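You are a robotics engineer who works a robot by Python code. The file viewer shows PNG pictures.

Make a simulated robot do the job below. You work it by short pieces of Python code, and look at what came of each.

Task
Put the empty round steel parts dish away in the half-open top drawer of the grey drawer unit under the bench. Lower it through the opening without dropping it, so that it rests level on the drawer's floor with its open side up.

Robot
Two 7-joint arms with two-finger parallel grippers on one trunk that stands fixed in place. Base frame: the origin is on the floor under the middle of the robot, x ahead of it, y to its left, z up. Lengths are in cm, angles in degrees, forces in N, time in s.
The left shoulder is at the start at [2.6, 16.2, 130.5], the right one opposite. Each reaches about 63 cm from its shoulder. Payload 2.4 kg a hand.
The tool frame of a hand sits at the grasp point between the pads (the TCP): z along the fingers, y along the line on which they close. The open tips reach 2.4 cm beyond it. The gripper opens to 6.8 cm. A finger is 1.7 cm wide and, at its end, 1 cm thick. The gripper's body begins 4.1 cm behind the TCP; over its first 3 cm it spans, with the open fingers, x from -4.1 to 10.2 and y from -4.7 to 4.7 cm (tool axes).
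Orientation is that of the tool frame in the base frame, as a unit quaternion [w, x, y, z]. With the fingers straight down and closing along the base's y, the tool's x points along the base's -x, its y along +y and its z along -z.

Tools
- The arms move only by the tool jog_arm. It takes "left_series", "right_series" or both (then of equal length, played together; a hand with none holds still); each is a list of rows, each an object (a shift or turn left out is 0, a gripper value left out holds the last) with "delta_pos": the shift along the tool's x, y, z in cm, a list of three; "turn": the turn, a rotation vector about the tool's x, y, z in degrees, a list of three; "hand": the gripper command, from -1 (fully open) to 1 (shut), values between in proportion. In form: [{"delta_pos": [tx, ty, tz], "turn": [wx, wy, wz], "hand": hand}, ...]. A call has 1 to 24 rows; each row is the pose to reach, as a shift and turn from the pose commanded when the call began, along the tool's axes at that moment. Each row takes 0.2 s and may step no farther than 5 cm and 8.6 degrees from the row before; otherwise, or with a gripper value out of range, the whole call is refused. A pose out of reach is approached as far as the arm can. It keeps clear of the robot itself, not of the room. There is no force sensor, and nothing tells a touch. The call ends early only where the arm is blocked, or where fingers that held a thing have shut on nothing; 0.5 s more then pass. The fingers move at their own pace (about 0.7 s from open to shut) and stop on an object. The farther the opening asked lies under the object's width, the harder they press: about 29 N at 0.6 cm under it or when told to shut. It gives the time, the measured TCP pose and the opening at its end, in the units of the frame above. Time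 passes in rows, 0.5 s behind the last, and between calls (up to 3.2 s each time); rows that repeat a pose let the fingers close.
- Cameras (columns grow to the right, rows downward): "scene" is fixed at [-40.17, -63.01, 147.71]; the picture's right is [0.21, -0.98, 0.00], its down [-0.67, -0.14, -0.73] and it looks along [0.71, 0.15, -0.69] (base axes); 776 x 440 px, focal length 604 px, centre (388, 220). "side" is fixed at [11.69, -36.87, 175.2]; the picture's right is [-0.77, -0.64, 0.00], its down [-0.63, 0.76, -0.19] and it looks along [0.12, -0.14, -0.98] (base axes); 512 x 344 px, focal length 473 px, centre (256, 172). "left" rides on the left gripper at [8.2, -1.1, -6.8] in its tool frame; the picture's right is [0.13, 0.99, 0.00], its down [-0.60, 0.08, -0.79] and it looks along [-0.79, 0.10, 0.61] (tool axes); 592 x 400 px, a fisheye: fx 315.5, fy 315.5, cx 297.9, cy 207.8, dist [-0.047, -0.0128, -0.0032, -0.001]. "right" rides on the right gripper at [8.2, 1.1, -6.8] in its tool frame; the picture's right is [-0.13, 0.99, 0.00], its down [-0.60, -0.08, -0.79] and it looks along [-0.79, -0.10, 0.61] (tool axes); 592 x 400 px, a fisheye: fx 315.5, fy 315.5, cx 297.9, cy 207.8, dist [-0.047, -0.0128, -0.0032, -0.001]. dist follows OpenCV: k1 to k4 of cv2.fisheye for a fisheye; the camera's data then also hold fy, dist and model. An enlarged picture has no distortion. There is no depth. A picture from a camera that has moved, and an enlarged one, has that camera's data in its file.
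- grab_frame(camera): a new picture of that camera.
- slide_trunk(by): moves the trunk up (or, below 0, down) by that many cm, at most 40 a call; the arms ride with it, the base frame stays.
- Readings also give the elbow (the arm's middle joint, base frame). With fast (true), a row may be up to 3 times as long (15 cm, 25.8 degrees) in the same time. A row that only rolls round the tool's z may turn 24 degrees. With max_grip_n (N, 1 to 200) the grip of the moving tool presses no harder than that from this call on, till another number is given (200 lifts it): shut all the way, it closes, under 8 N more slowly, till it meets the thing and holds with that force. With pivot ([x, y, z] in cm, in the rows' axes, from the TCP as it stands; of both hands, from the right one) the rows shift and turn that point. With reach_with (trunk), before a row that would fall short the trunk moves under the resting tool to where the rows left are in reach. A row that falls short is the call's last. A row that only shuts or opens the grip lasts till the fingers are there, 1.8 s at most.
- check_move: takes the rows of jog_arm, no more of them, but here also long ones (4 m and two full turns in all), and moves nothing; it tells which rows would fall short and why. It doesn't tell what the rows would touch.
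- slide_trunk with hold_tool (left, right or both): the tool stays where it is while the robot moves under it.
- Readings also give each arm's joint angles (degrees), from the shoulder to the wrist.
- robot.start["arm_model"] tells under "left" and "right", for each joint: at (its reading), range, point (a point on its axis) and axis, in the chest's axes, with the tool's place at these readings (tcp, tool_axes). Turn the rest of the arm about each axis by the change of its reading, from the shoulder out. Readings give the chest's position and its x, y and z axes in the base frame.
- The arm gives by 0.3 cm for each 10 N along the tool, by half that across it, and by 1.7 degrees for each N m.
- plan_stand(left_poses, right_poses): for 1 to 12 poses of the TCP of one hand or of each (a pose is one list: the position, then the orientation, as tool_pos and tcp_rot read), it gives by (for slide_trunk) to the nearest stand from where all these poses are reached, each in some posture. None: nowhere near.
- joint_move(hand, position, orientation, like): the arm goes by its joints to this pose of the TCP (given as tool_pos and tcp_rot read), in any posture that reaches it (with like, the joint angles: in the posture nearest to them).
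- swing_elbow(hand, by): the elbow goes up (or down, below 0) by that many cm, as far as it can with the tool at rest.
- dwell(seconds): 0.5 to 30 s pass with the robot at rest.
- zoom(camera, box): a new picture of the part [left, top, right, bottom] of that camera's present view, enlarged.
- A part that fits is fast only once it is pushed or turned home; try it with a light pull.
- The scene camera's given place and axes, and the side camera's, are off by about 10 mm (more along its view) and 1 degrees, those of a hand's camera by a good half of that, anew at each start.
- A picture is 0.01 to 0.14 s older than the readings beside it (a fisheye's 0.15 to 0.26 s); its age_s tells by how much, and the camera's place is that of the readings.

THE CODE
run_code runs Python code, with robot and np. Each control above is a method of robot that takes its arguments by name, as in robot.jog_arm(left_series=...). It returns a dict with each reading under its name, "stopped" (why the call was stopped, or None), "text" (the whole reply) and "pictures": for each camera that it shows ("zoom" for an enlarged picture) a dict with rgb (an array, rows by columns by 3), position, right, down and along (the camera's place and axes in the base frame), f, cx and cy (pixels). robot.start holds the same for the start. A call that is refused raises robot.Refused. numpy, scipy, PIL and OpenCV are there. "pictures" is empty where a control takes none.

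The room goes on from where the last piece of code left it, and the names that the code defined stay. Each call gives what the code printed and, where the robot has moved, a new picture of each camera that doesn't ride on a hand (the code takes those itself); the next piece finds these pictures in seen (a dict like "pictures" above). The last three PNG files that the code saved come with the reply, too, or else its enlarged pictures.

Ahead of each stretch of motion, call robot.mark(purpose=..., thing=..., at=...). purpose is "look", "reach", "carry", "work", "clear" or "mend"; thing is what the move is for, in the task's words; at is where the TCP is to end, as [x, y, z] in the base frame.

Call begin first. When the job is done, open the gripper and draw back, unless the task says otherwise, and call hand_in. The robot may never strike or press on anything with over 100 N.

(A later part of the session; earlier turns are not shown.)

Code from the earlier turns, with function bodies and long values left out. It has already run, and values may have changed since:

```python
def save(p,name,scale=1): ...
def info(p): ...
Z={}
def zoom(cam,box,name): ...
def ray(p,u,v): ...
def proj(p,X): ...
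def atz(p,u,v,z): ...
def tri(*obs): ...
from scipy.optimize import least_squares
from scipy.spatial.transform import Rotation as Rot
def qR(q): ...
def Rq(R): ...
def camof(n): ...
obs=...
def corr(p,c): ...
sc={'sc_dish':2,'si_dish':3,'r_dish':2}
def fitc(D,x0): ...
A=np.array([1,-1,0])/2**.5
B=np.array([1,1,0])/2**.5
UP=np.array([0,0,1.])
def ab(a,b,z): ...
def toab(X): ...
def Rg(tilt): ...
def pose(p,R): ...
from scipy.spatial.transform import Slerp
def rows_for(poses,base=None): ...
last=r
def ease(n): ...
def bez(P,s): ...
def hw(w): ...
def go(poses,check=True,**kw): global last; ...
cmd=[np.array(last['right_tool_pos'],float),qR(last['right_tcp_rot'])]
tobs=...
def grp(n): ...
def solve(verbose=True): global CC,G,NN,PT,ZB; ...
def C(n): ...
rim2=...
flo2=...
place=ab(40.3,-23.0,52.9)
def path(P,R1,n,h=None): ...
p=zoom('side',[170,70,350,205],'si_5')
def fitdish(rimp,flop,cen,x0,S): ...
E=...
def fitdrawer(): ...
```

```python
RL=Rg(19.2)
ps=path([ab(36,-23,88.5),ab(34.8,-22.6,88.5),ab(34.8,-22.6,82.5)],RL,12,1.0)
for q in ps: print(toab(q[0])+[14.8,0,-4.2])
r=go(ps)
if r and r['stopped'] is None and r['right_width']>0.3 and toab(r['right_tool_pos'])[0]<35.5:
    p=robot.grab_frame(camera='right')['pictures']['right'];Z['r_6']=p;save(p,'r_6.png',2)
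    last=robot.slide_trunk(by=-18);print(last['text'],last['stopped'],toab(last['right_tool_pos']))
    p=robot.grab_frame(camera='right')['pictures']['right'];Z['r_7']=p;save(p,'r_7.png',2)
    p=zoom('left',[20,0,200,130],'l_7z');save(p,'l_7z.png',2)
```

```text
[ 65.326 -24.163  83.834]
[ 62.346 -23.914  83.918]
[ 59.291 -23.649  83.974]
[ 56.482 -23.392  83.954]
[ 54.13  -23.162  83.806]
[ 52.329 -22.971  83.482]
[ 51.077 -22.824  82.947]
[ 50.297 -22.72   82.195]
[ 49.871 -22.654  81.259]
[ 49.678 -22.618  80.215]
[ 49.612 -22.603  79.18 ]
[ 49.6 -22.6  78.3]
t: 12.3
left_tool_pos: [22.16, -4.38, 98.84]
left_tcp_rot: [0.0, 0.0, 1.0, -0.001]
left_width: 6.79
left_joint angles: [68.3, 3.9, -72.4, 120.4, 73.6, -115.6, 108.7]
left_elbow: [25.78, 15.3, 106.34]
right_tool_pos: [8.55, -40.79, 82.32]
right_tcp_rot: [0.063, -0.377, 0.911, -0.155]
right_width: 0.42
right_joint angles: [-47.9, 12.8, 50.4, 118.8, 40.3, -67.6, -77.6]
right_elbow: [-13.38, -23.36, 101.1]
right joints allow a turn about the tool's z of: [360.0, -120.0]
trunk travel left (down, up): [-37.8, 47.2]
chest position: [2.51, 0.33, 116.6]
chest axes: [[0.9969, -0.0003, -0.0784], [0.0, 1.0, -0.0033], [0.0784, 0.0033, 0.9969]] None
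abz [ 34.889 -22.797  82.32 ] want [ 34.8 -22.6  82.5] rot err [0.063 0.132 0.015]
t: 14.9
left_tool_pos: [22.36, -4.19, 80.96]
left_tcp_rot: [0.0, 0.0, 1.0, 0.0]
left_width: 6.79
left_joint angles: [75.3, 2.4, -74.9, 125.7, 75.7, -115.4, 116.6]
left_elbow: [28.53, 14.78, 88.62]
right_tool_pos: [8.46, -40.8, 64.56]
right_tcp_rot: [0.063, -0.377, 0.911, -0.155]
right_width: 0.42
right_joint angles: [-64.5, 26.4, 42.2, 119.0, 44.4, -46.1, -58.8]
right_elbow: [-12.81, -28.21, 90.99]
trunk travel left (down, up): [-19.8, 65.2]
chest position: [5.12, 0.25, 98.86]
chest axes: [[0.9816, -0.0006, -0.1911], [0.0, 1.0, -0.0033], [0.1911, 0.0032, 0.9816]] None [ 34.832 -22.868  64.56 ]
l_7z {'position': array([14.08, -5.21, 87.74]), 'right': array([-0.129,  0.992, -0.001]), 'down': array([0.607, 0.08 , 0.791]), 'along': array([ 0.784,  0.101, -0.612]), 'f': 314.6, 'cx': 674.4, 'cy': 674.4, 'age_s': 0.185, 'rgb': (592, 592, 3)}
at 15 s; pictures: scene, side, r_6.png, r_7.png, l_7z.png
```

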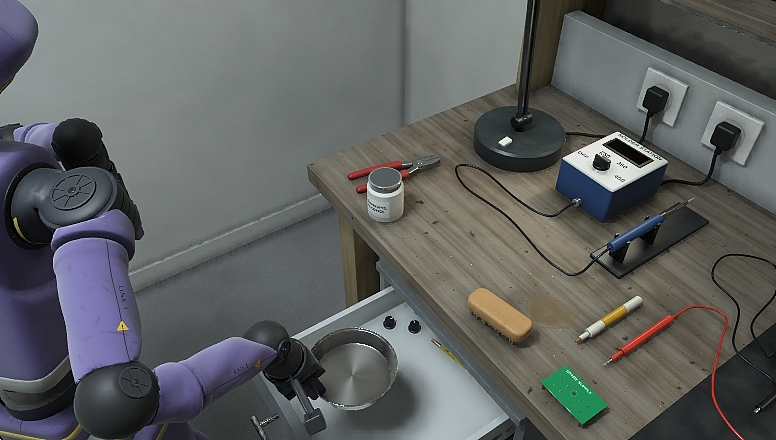

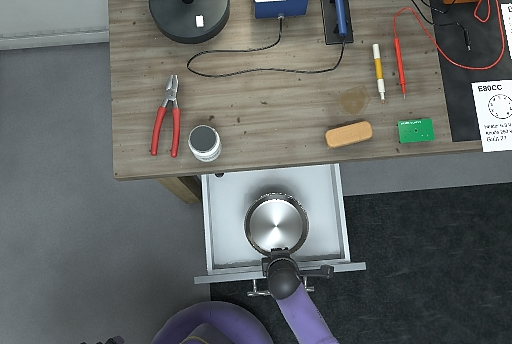

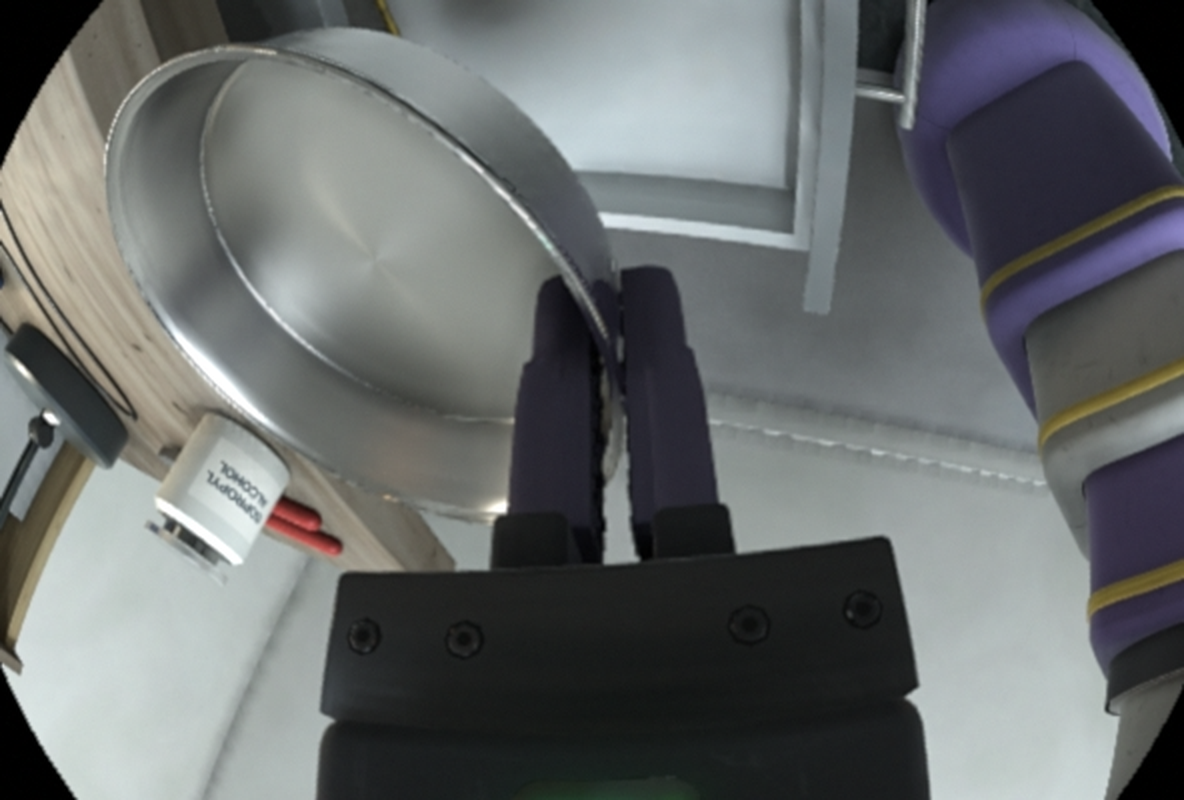

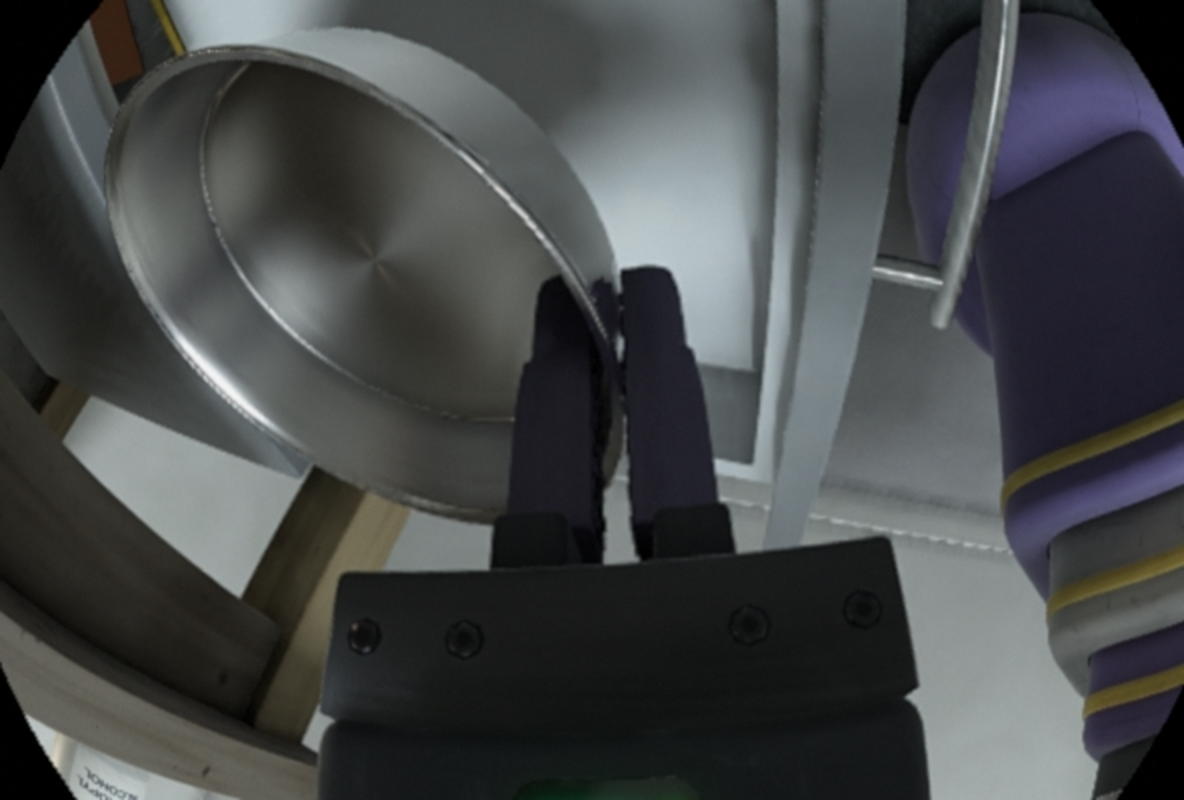

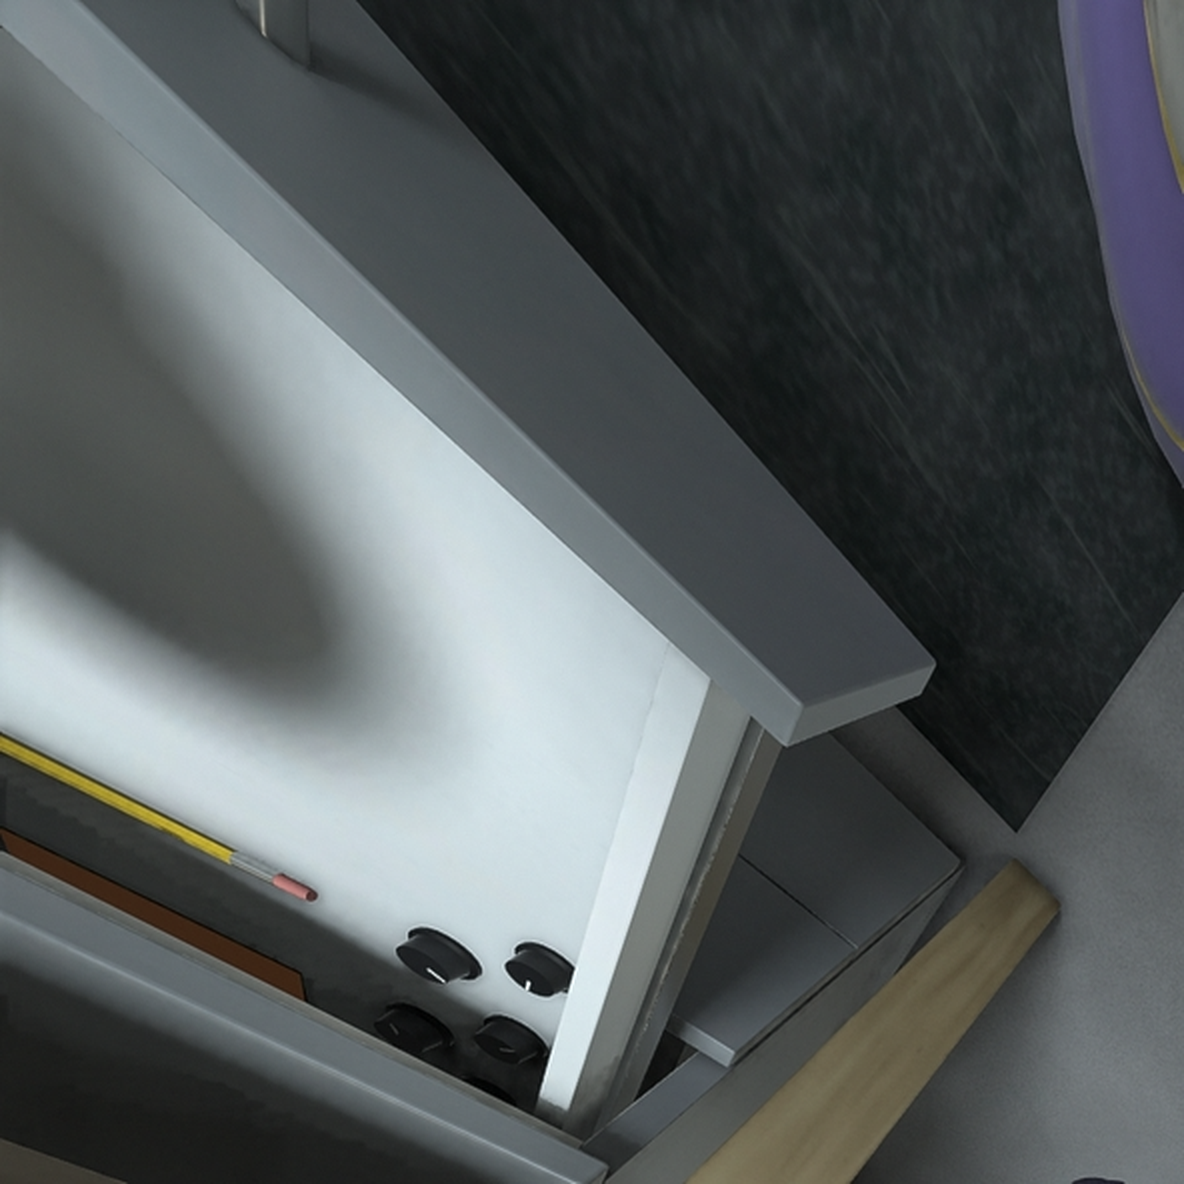

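```python
add={'f_in':[('l_7z',785,747),('r_6',804,311)],'f_out':[('l_7z',801,706),('r_6',829,314)],'eraser':[('l_7z',313,895)],'knob2':[('l_7z',422,962)],'knob1':[('l_7z',527,973)],'d_in':[('r_6',795,235),('r_7',754,465),('r_3',1037,289)],'handle':[('r_6',906,126),('r_7',940,324)],
'b_4':[('r_3z',1012,708)],'b_3':[('r_3z',573,438)],'b_2':[('r_3z',446,515)],'dish2':[('r_3z',846,914)]}
for k,L in add.items(): obs[k]+=[(n,u/2,v/2) for n,u,v in L]
obs['d_fl']=[(n,u/2,v/2) for n,u,v in [('r_2d',458,890),('r_6',786,189),('r_7',755,371),('sc_dr',294,560)]]
solve()
for k in ['dish2','f_in','d_in','d_fl','eraser','knob1']: print(k,toab(PT[k]))
E['lf']+=[('r_6',300,172.5/2),('r_6',390,94),('r_7',352,181.5),('r_7',375,185)]
E['lt']+=[('r_6',310,213.5/2),('r_7',362,230.5)]
DR=fitdrawer()
cmd=[ab(34.8,-22.6,64.6),RL]
RL2=Rg(19.5)
ps=path([ab(40.2,-22.6,63),ab(40.6,-22.6,60.5),ab(40.6,-22.6,54.6)],RL2,10,1.0)
print(robot.check_move(right_series=rows_for(ps+[(ab(40.6,-22.6,52),RL2,1.0)]))['text'])
for q in ps: print(toab(q[0]),'body corner',toab(q[0]+q[1]@[0,4.7,-4.1]))
```

```text
knob1 sc_dr [0.893 1.564]
knob1 l_7z [0.172 2.176]
eraser l_dr [1.619 0.385]
handle sc_dr [ 0.727 -1.582]
handle r_2d [ 1.934 -0.09 ]
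b_5 l_dr [-1.616 -0.673]
b_5 l_1z [2.052 0.759]
b_7 sc_r [0.162 1.531]
b_7 r_r [0.705 2.129]
b_corner l_dr [-2.804  0.028]
dish2 r_2z [-0.695 -2.086]
d_fl r_2d [-3.187 -1.754]
d_fl r_7 [-0.227  2.608]
right tip -1 [ 0.953 -2.208]
sc_lh tip 1 [ 2.034 -0.881]
sc_lh tip -1 [-2.911 -2.465]
sc_2 so -1 [-0.007 -2.401]
sc_2 si -1 [ 0.51  -2.497]
sc_2 si 1 [ 1.096 -2.455]
sc_2 so 1 [ 1.673 -3.225]
{'scene': array([-0.079, -0.307, -0.147,  0.657,  0.325,  1.036]), 'side': array([-0.25 ,  0.187,  1.397, -0.119, -0.29 , -0.433]), 'left': array([ 0.761,  0.077, -0.078, -0.129,  0.006,  0.059]), 'right': array([-0.238,  0.088, -0.125,  0.283, -0.02 ,  0.634])} {'left0': array([-0.05 , -0.025, -0.   , -0.072, -0.078,  0.053]), 'left1': array([ 0.041,  0.007,  0.047,  0.023,  0.038, -0.009]), 'left7': array([ 0.023, -0.025, -0.035,  0.044,  0.033, -0.028]), 'right0': array([-0.011, -0.022, -0.029,  0.176,  0.075,  0.049]), 'right1': array([-0.02 ,  0.137,  0.068,  0.016,  0.151,  0.057]), 'right2': array([-0.035, -0.034,  0.015, -0.026, -0.146, -0.003]), 'right3': array([-0.006,  0.125, -0.107, -0.028,  0.019, -0.029]), 'right6': array([-0.012,  0.066,  0.017, -0.185, -0.051,  0.078]), 'right7': array([-0.083, -0.053,  0.032,  0.022, -0.136, -0.079])} ZB 79.66334394164588 0.15542147477818288
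dish2 [ 62.375 -24.48   80.772]
f_in [31.788 -1.926 56.986]
d_in [33.111 -6.152 54.352]
d_fl [34.004 -6.766 49.526]
eraser [ 63.134 -17.323  48.786]
knob1 [58.456 -9.22  50.111]
[ -6.129 -39.302  33.06   54.366  48.62   -0.002] [-0.05 -0.05 -0.04 -0.1  -0.03  0.04  0.02  0.04  0.13  0.03  0.02 -0.09
 -0.16  0.14  0.01 -0.06 -0.04 -0.03 -0.01  0.03  0.15  0.1   0.07 -0.07
  0.01 -0.04  0.04 -0.03  0.09 -0.01  0.03 -0.16 -0.    0.04  0.02 -0.08
  0.02 -0.02 -0.03  0.04  0.1  -0.05]
every row is in reach
[ 35.777 -22.6    64.281] body corner [ 29.989 -22.6    66.605]
[ 36.932 -22.6    63.799] body corner [ 31.143 -22.6    66.121]
[ 38.06  -22.6    63.139] body corner [ 32.27  -22.6    65.457]
[ 39.015 -22.6    62.281] body corner [ 33.224 -22.6    64.595]
[ 39.725 -22.6    61.212] body corner [ 33.932 -22.6    63.524]
[ 40.186 -22.6    59.946] body corner [ 34.391 -22.6    62.253]
[ 40.441 -22.6    58.531] body corner [ 34.645 -22.6    60.834]
[ 40.556 -22.6    57.064] body corner [ 34.759 -22.6    59.364]
[ 40.594 -22.6    55.692] body corner [ 34.796 -22.6    57.99 ]
[ 40.6 -22.6  54.6] body corner [ 34.801 -22.6    56.896]
at 15 s; pictures: scene, side
```

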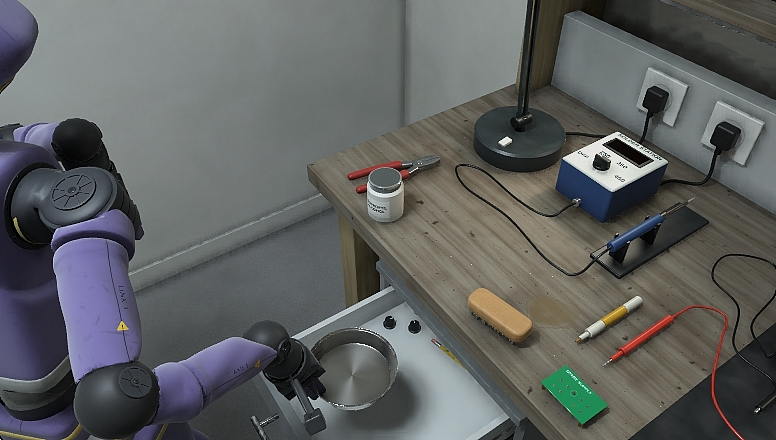

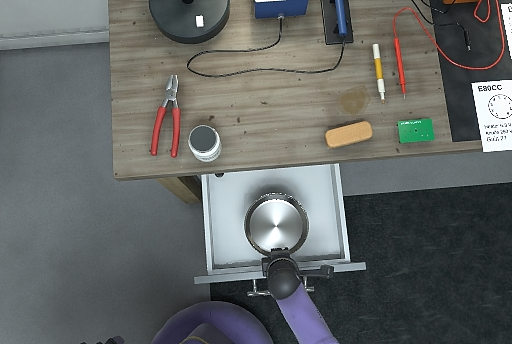

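```python
del obs['d_fl']
robot.mark(purpose='carry',thing='round steel parts dish',at=[float(v) for v in ab(40.6,-22.6,52.9)])
go(ps)
p=robot.grab_frame(camera='right')['pictures']['right'];Z['r_8']=p;save(p,'r_8.png',2)
p=zoom('scene',[270,290,500,440],'sc_8');save(p,'sc_8.png',2)
p=zoom('side',[190,160,370,285],'si_8');save(p,'si_8.png',3)
```

```text
t: 17.2
left_tool_pos: [22.2, -4.24, 80.82]
left_tcp_rot: [0.0, 0.0, 1.0, -0.001]
left_width: 6.79
left_joint angles: [75.4, 2.3, -74.7, 125.8, 75.9, -115.6, 116.9]
left_elbow: [28.54, 14.62, 88.53]
right_tool_pos: [12.67, -44.62, 54.48]
right_tcp_rot: [0.064, -0.377, 0.911, -0.156]
right_width: 0.42
right_joint angles: [-35.1, 31.7, 28.0, 84.4, 44.0, -39.8, -72.2]
right_elbow: [-6.02, -29.88, 82.56]
right joints allow a turn about the tool's z of: [360.0, -240.0]
trunk travel left (down, up): [-19.8, 65.2]
chest position: [5.32, 0.34, 98.55]
chest axes: [[0.9813, -0.0006, -0.1927], [0.0, 1.0, -0.0032], [0.1927, 0.0031, 0.9812]] None
abz [ 40.51  -22.592  54.48 ] want [ 40.6 -22.6  54.6] rot err [-0.09   0.071  0.025]
sc_8 {'position': array([-40.17, -63.01, 147.71]), 'right': array([ 0.206, -0.979,  0.   ]), 'down': array([-0.672, -0.142, -0.727]), 'along': array([ 0.711,  0.15 , -0.687]), 'f': 1773.0, 'cx': 396.8, 'cy': -205.3, 'age_s': 0.094, 'rgb': (440, 776, 3)}
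si_8 {'position': array([ 11.69, -36.87, 175.2 ]), 'right': array([-0.77 , -0.638,  0.   ]), 'down': array([-0.627,  0.756, -0.186]), 'along': array([ 0.118, -0.143, -0.983]), 'f': 1300.5, 'cx': 190.0, 'cy': 33.0, 'age_s': 0.068, 'rgb': (344, 512, 3)}
at 17 s; pictures: scene, side, r_8.png, sc_8.png, si_8.png
```

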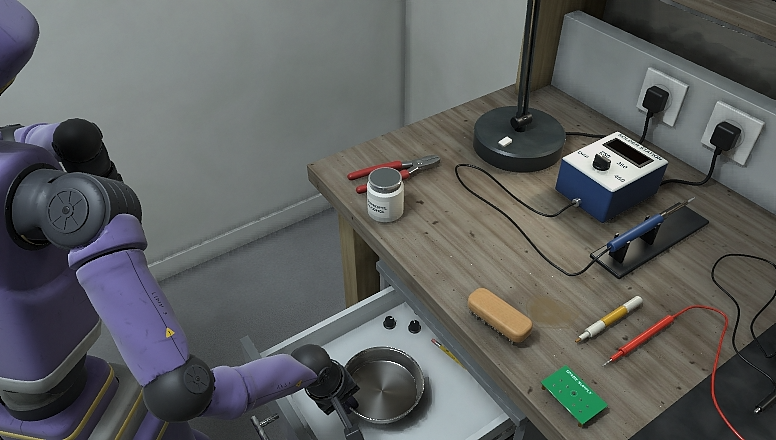

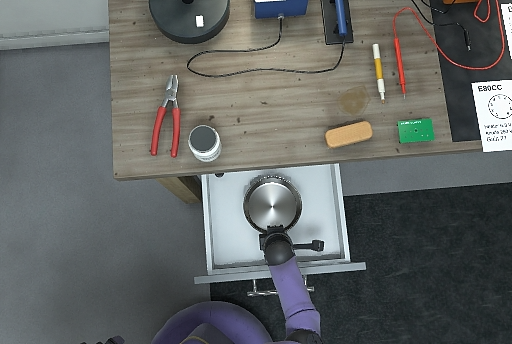

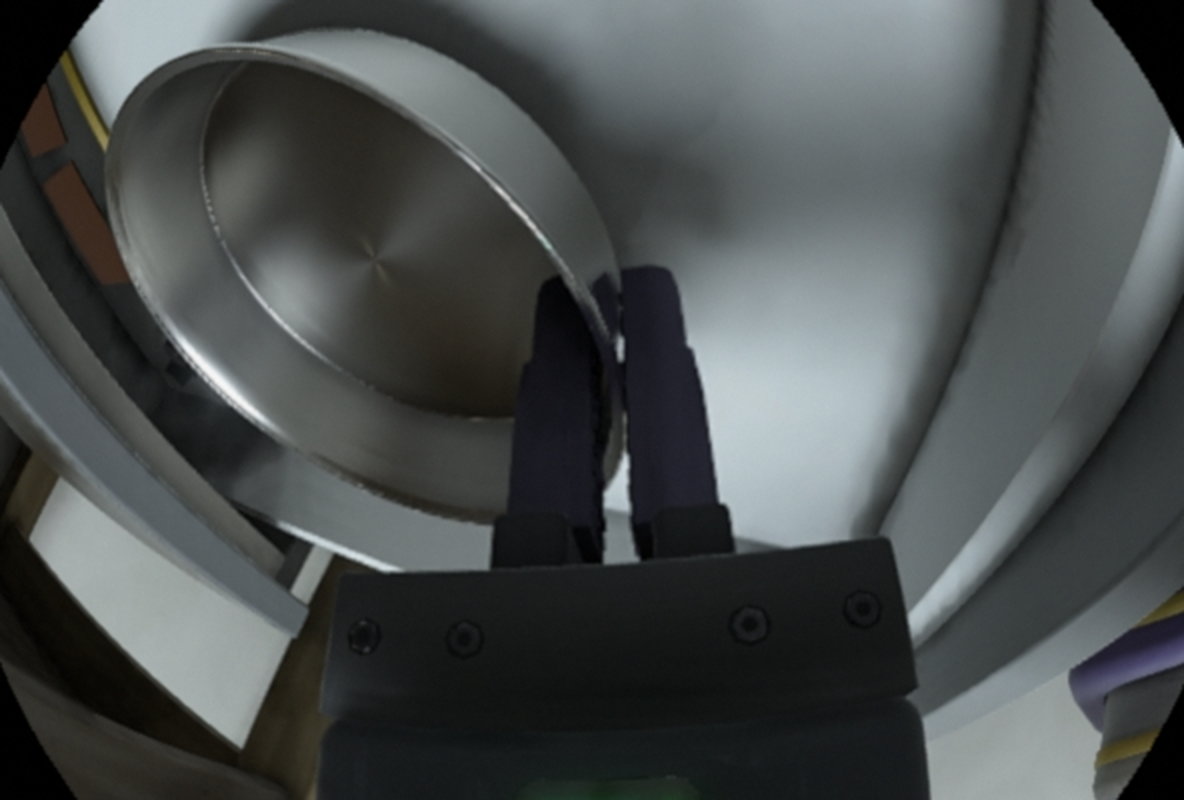

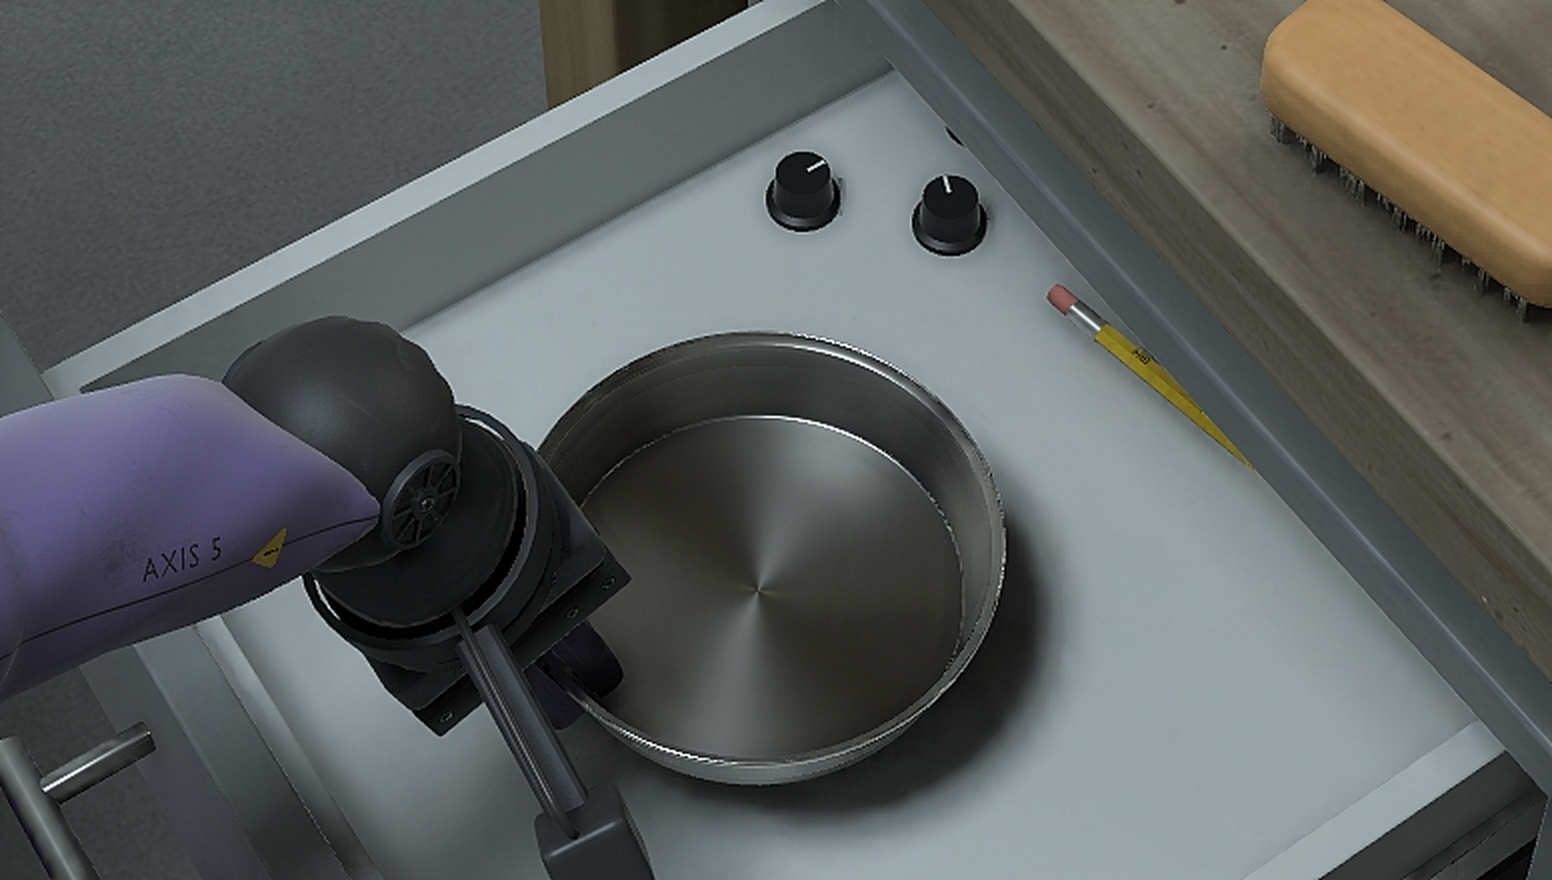

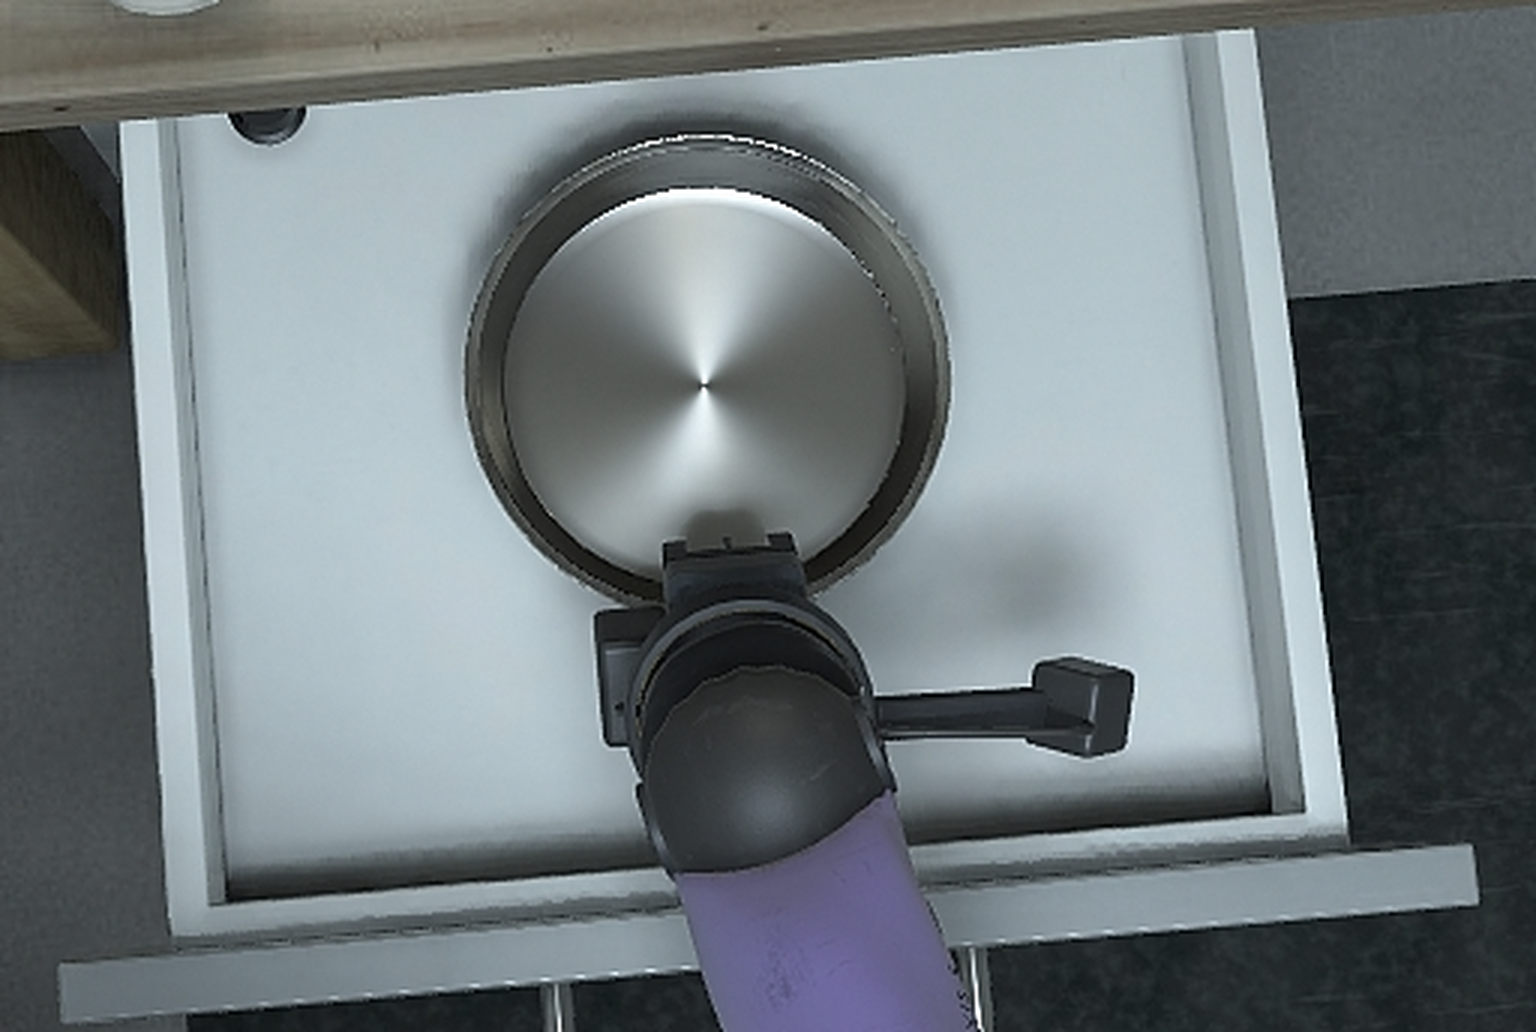

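```python
T8=(np.array(last['right_tool_pos']),qR(last['right_tcp_rot']))
obs['dish8']=[('sc_8',758/2,591/2),('si_8',704/3,385/3),('r_8',375/2,257/2)]
obs['knob1']=[o for o in obs['knob1'] if o[0]!='sc_dr']+[('sc_8',803/2,173/2)]
obs['knob2']=[o for o in obs['knob2'] if o[0]!='sc_dr']+[('sc_8',950/2,196/2)]
tobs+=[('sc_8',T8,'so',-1,608/2,582/2),('sc_8',T8,'si',-1,572/2,613/2),('sc_8',T8,'so',1,446/2,717/2)]
solve(False)
E['rf']+=[('si_8',1183/3,38/3),('si_8',1271/3,810/3)];E['rt']+=[('si_8',1216/3,35/3),('si_8',1304/3,810/3)];E['lf']+=[('si_8',174/3,122/3),('si_8',227/3,898/3),('sc_8',445,35.5),('sc_8',202,166)]
E['ff']+=[('r_8',u/2,v/2) for u,v in [(1031,115),(1000,240),(950,385),(885,520)]]
DR=fitdrawer()
for k in ['dishc','dish2','dish8','eraser','knob1','knob2']: print(k,toab(PT[k]))
for z in (48.5,49,49.5):
    print(z,[toab(atz(C(n),u/2,v/2,z))[:2] for n,u,v in [('sc_8',1056,293),('sc_8',1200,421),('l_1z',126,521),('l_1z',571,802),('l_7z',2,742),('l_7z',313,895),('r_8',65,55),('r_8',104,145),('r_7',160,5),('r_7',181,52)]])
sc.update({'sc_8':2,'si_8':3,'r_8':2})
x8=fitdish({'sc_8':[(765,331),(1006,550),(920,388),(930,705),(760,766),(600,388),(630,731)],'si_8':[(463,380),(952,375),(705,132),(535,203),(880,203),(880,548),(535,548)],'r_8':[(104,180),(225,46),(150,74),(400,101),(500,183),(570,268),(141,305),(211,395),(350,483)]},
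{'sc_8':[(765,417),(962,600),(890,457),(640,452)],'si_8':[(503,385),(906,380),(705,187)],'r_8':[(204,160),(226,252),(271,316),(400,403)]},{'sc_8':(758,591),'si_8':(704,385),'r_8':(375,257)},[48,-22.6,51.5,0,0],sc)
```

```text
{'scene': array([-0.064, -0.251, -0.09 ,  0.713,  0.311,  1.004]), 'side': array([-0.209,  0.179,  1.396, -0.115, -0.336, -0.444]), 'left': array([ 0.758,  0.088, -0.073, -0.161,  0.024,  0.064]), 'right': array([-0.244,  0.109, -0.111,  0.281, -0.01 ,  0.613])} {'left0': array([-0.052, -0.023, -0.002, -0.07 , -0.083,  0.052]), 'left1': array([ 0.039,  0.01 ,  0.048,  0.02 ,  0.036, -0.007]), 'left7': array([ 0.02 , -0.02 , -0.029,  0.038,  0.041, -0.026]), 'right0': array([-0.003, -0.019, -0.028,  0.167,  0.094,  0.064]), 'right1': array([-0.011,  0.146,  0.074,  0.017,  0.171,  0.05 ]), 'right2': array([-0.049, -0.018,  0.009, -0.049, -0.12 ,  0.024]), 'right3': array([-0.013,  0.134, -0.093, -0.028,  0.01 , -0.038]), 'right6': array([-0.022,  0.066,  0.019, -0.207, -0.089,  0.057]), 'right7': array([-0.087, -0.087,  0.028,  0.073, -0.132, -0.08 ]), 'right8': array([-0.001,  0.033,  0.008, -0.03 ,  0.002, -0.011])} ZB 79.68707099976075 0.14797664597610982
[ -6.086 -39.232  33.061  54.359  48.602  -0.001] [-0.03 -0.02 -0.02 -0.09 -0.03  0.03  0.02  0.05  0.12  0.02  0.04 -0.06
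 -0.14  0.04  0.05 -0.01 -0.04 -0.02 -0.01  0.02  0.17  0.13  0.09 -0.05
 -0.06 -0.12  0.   -0.06 -0.01 -0.02  0.03 -0.03  0.07 -0.05 -0.   -0.19
  0.01  0.07 -0.03  0.    0.06  0.07  0.07 -0.04  0.05 -0.   -0.01  0.02
  0.07 -0.08 -0.01 -0.   -0.06 -0.02]
dishc [ 59.666 -21.909  80.875]
dish2 [ 62.388 -24.441  80.794]
dish8 [ 47.794 -22.422  51.166]
eraser [ 63.165 -17.265  48.793]
knob1 [58.47  -9.175 50.089]
knob2 [ 62.049 -12.799  50.068]
48.5 [array([ 63.369, -17.186]), array([ 64.188, -23.953]), array([ 66.408, -34.707]), array([ 63.518, -17.417]), array([ 65.172, -26.037]), array([ 63.635, -17.419]), array([ 65.517, -32.695]), array([ 65.1  , -26.915]), array([ 66.143, -32.217]), array([ 65.665, -28.173])]
49 [array([ 63.132, -17.465]), array([ 63.947, -24.199]), array([ 65.943, -34.347]), array([ 63.079, -17.207]), array([ 64.509, -25.621]), array([ 62.992, -17.112]), array([ 64.35 , -32.617]), array([ 63.95 , -27.077]), array([ 65.364, -32.188]), array([ 64.898, -28.236])]
49.5 [array([ 62.895, -17.745]), array([ 63.705, -24.445]), array([ 65.478, -33.986]), array([ 62.639, -16.998]), array([ 63.847, -25.205]), array([ 62.348, -16.806]), array([ 63.183, -32.539]), array([ 62.8  , -27.239]), array([ 64.586, -32.159]), array([ 64.13 , -28.299])]
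[ 47.799 -22.438  51.219  -0.771  -0.413] rms 0.11310023925651047
at 17 s; pictures: none, as the robot has not moved
```

```python
go(path([ab(40.6,-22.6,52.85)],Rg(19.0),6,1.0))
p=robot.grab_frame(camera='right')['pictures']['right'];Z['r_9']=p;save(p,'r_9.png',2)
p=zoom('scene',[270,290,500,440],'sc_9');save(p,'sc_9.png',2)
```

```text
t: 18.6
left_tool_pos: [22.29, -4.26, 80.86]
left_tcp_rot: [0.0, 0.0, 1.0, -0.001]
left_width: 6.79
left_joint angles: [75.4, 2.2, -74.8, 125.7, 75.9, -115.6, 116.8]
left_elbow: [28.54, 14.62, 88.53]
right_tool_pos: [12.66, -44.69, 52.93]
right_tcp_rot: [0.064, -0.377, 0.91, -0.158]
right_width: 0.42
right_joint angles: [-32.0, 31.9, 25.4, 78.8, 44.7, -36.8, -74.4]
right_elbow: [-5.03, -29.72, 81.77]
right joints allow a turn about the tool's z of: [360.0, -280.0]
trunk travel left (down, up): [-19.8, 65.2]
chest position: [5.12, 0.41, 98.7]
chest axes: [[0.9813, -0.001, -0.1925], [0.0001, 1.0, -0.0044], [0.1925, 0.0043, 0.9813]] None
abz [ 40.553 -22.649  52.93 ] want [ 40.6  -22.6   52.85] rot err [ 0.637  0.15  -0.032]
sc_9 {'position': array([-40.17, -63.01, 147.71]), 'right': array([ 0.206, -0.979,  0.   ]), 'down': array([-0.672, -0.142, -0.727]), 'along': array([ 0.711,  0.15 , -0.687]), 'f': 1773.0, 'cx': 396.8, 'cy': -205.3, 'age_s': 0.092, 'rgb': (440, 776, 3)}
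at 19 s; pictures: scene, side, r_9.png, sc_9.png
```

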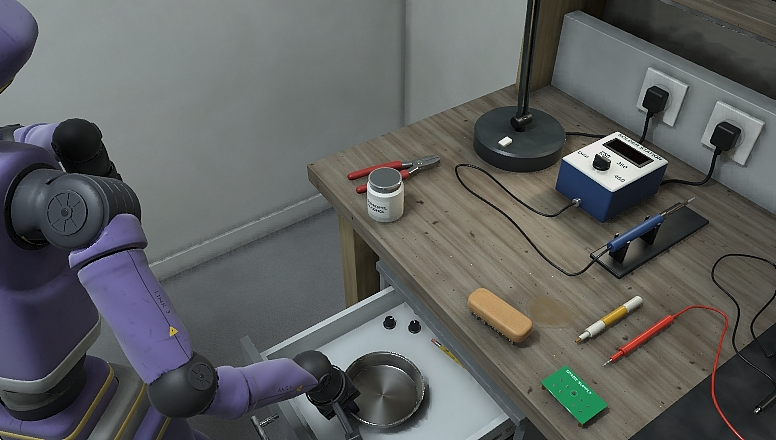

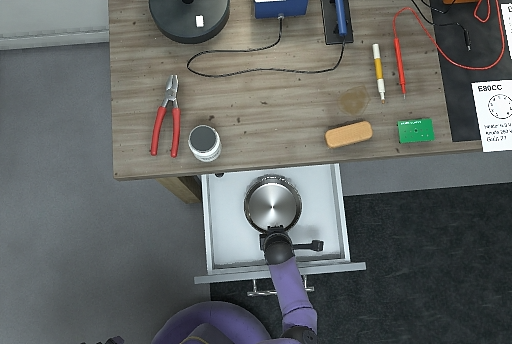

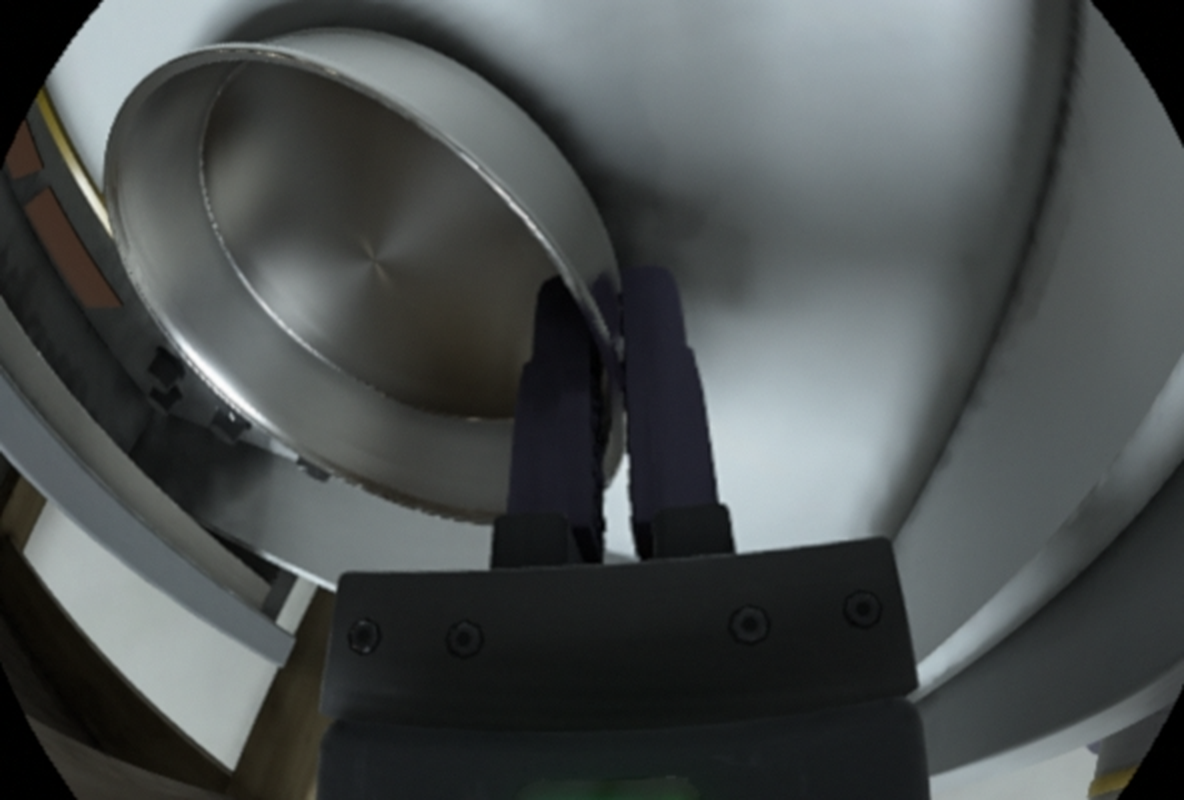

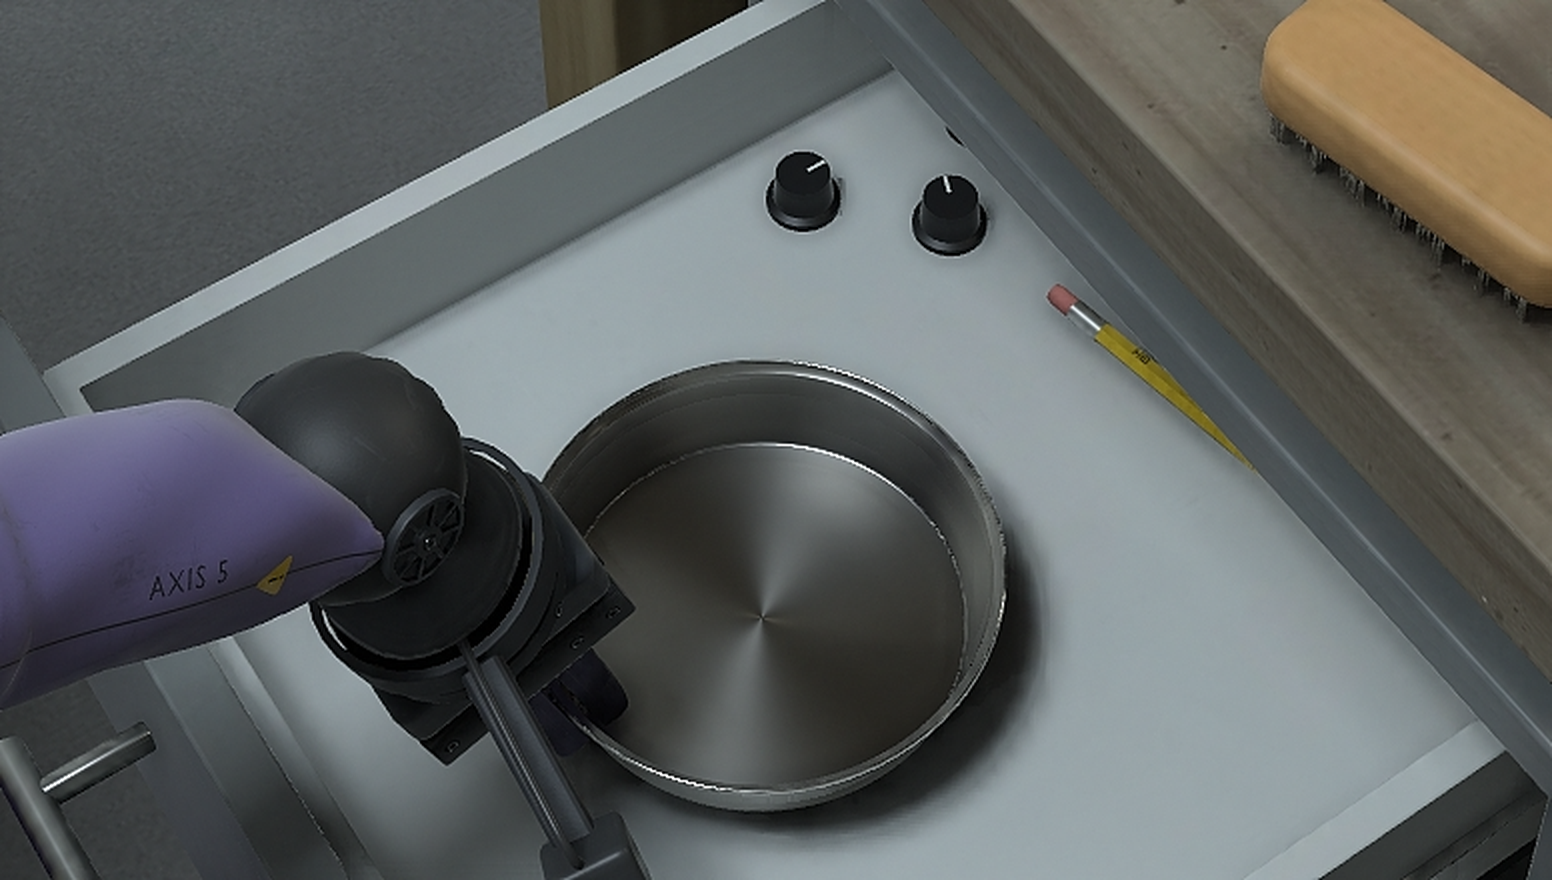

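```python
end=ab(38.5,-22.6,70)
robot.mark(purpose='clear',thing='round steel parts dish',at=[float(v) for v in end])
up=path([cmd[0]-cmd[1][:,2]*5,end],cmd[1],9)
ps=[(cmd[0].copy(),cmd[1],hw(3.0))]+[(p,R,hw(float(np.interp(p[2],[57.5,67],[3.0,6.8])))) for p,R,_ in up]
t=robot.check_move(right_series=rows_for(ps))['text'];print(t)
if 'every row' in t:
    r=go(ps[:1],check=False)
    if r['right_width']>2: go(ps[1:],check=False)
p=robot.grab_frame(camera='right')['pictures']['right'];Z['r_a']=p;save(p,'r_a.png',2)
p=zoom('scene',[270,290,500,440],'sc_a');save(p,'sc_a.png',2)
p=zoom('side',[190,160,370,285],'si_a');save(p,'si_a.png',3)
```

```text
every row is in reach
t: 19.3
left_tool_pos: [22.3, -4.31, 80.86]
left_tcp_rot: [0.0, 0.0, 1.0, -0.001]
left_width: 6.79
left_joint angles: [75.5, 2.2, -74.7, 125.7, 75.9, -115.6, 116.9]
left_elbow: [28.54, 14.62, 88.53]
right_tool_pos: [12.72, -44.78, 52.63]
right_tcp_rot: [0.063, -0.377, 0.911, -0.154]
right_width: 3.05
right_joint angles: [-31.3, 32.2, 24.8, 77.7, 45.5, -36.6, -75.0]
right_elbow: [-4.82, -29.95, 81.87]
right joints allow a turn about the tool's z of: [360.0, -280.0]
trunk travel left (down, up): [-19.8, 65.2]
chest position: [5.17, 0.39, 98.67]
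chest axes: [[0.9812, -0.0006, -0.1928], [-0.0001, 1.0, -0.0036], [0.1928, 0.0035, 0.9812]] None
abz [ 40.659 -22.67   52.63 ] want [ 40.6  -22.6   52.85] rot err [0.158 0.088 0.023]
t: 21.5
left_tool_pos: [22.26, -4.23, 80.77]
left_tcp_rot: [-0.001, 0.0, 1.0, 0.0]
left_width: 6.79
left_joint angles: [75.5, 2.2, -74.7, 125.7, 75.9, -115.6, 116.8]
left_elbow: [28.54, 14.62, 88.53]
right_tool_pos: [11.12, -43.39, 69.8]
right_tcp_rot: [0.062, -0.377, 0.911, -0.154]
right_width: 6.81
right_joint angles: [-50.1, 21.7, 59.9, 122.3, 52.3, -71.7, -72.7]
right_elbow: [-11.48, -27.28, 86.27]
right joints allow a turn about the tool's z of: [360.0, -110.0]
trunk travel left (down, up): [-19.8, 65.2]
chest position: [5.16, 0.39, 98.65]
chest axes: [[0.9812, -0.0007, -0.1928], [0.0, 1.0, -0.0036], [0.1928, 0.0035, 0.9812]] None
abz [ 38.544 -22.818  69.8  ] want [ 38.5 -22.6  70. ] rot err [0.115 0.193 0.005]
sc_a {'position': array([-40.17, -63.01, 147.71]), 'right': array([ 0.206, -0.979,  0.   ]), 'down': array([-0.672, -0.142, -0.727]), 'along': array([ 0.711,  0.15 , -0.687]), 'f': 1773.0, 'cx': 396.8, 'cy': -205.3, 'age_s': 0.073, 'rgb': (440, 776, 3)}
si_a {'position': array([ 11.69, -36.87, 175.2 ]), 'right': array([-0.77 , -0.638,  0.   ]), 'down': array([-0.627,  0.756, -0.186]), 'along': array([ 0.118, -0.143, -0.983]), 'f': 1300.5, 'cx': 190.0, 'cy': 33.0, 'age_s': 0.081, 'rgb': (344, 512, 3)}
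at 22 s; pictures: scene, side, r_a.png, sc_a.png, si_a.png
```

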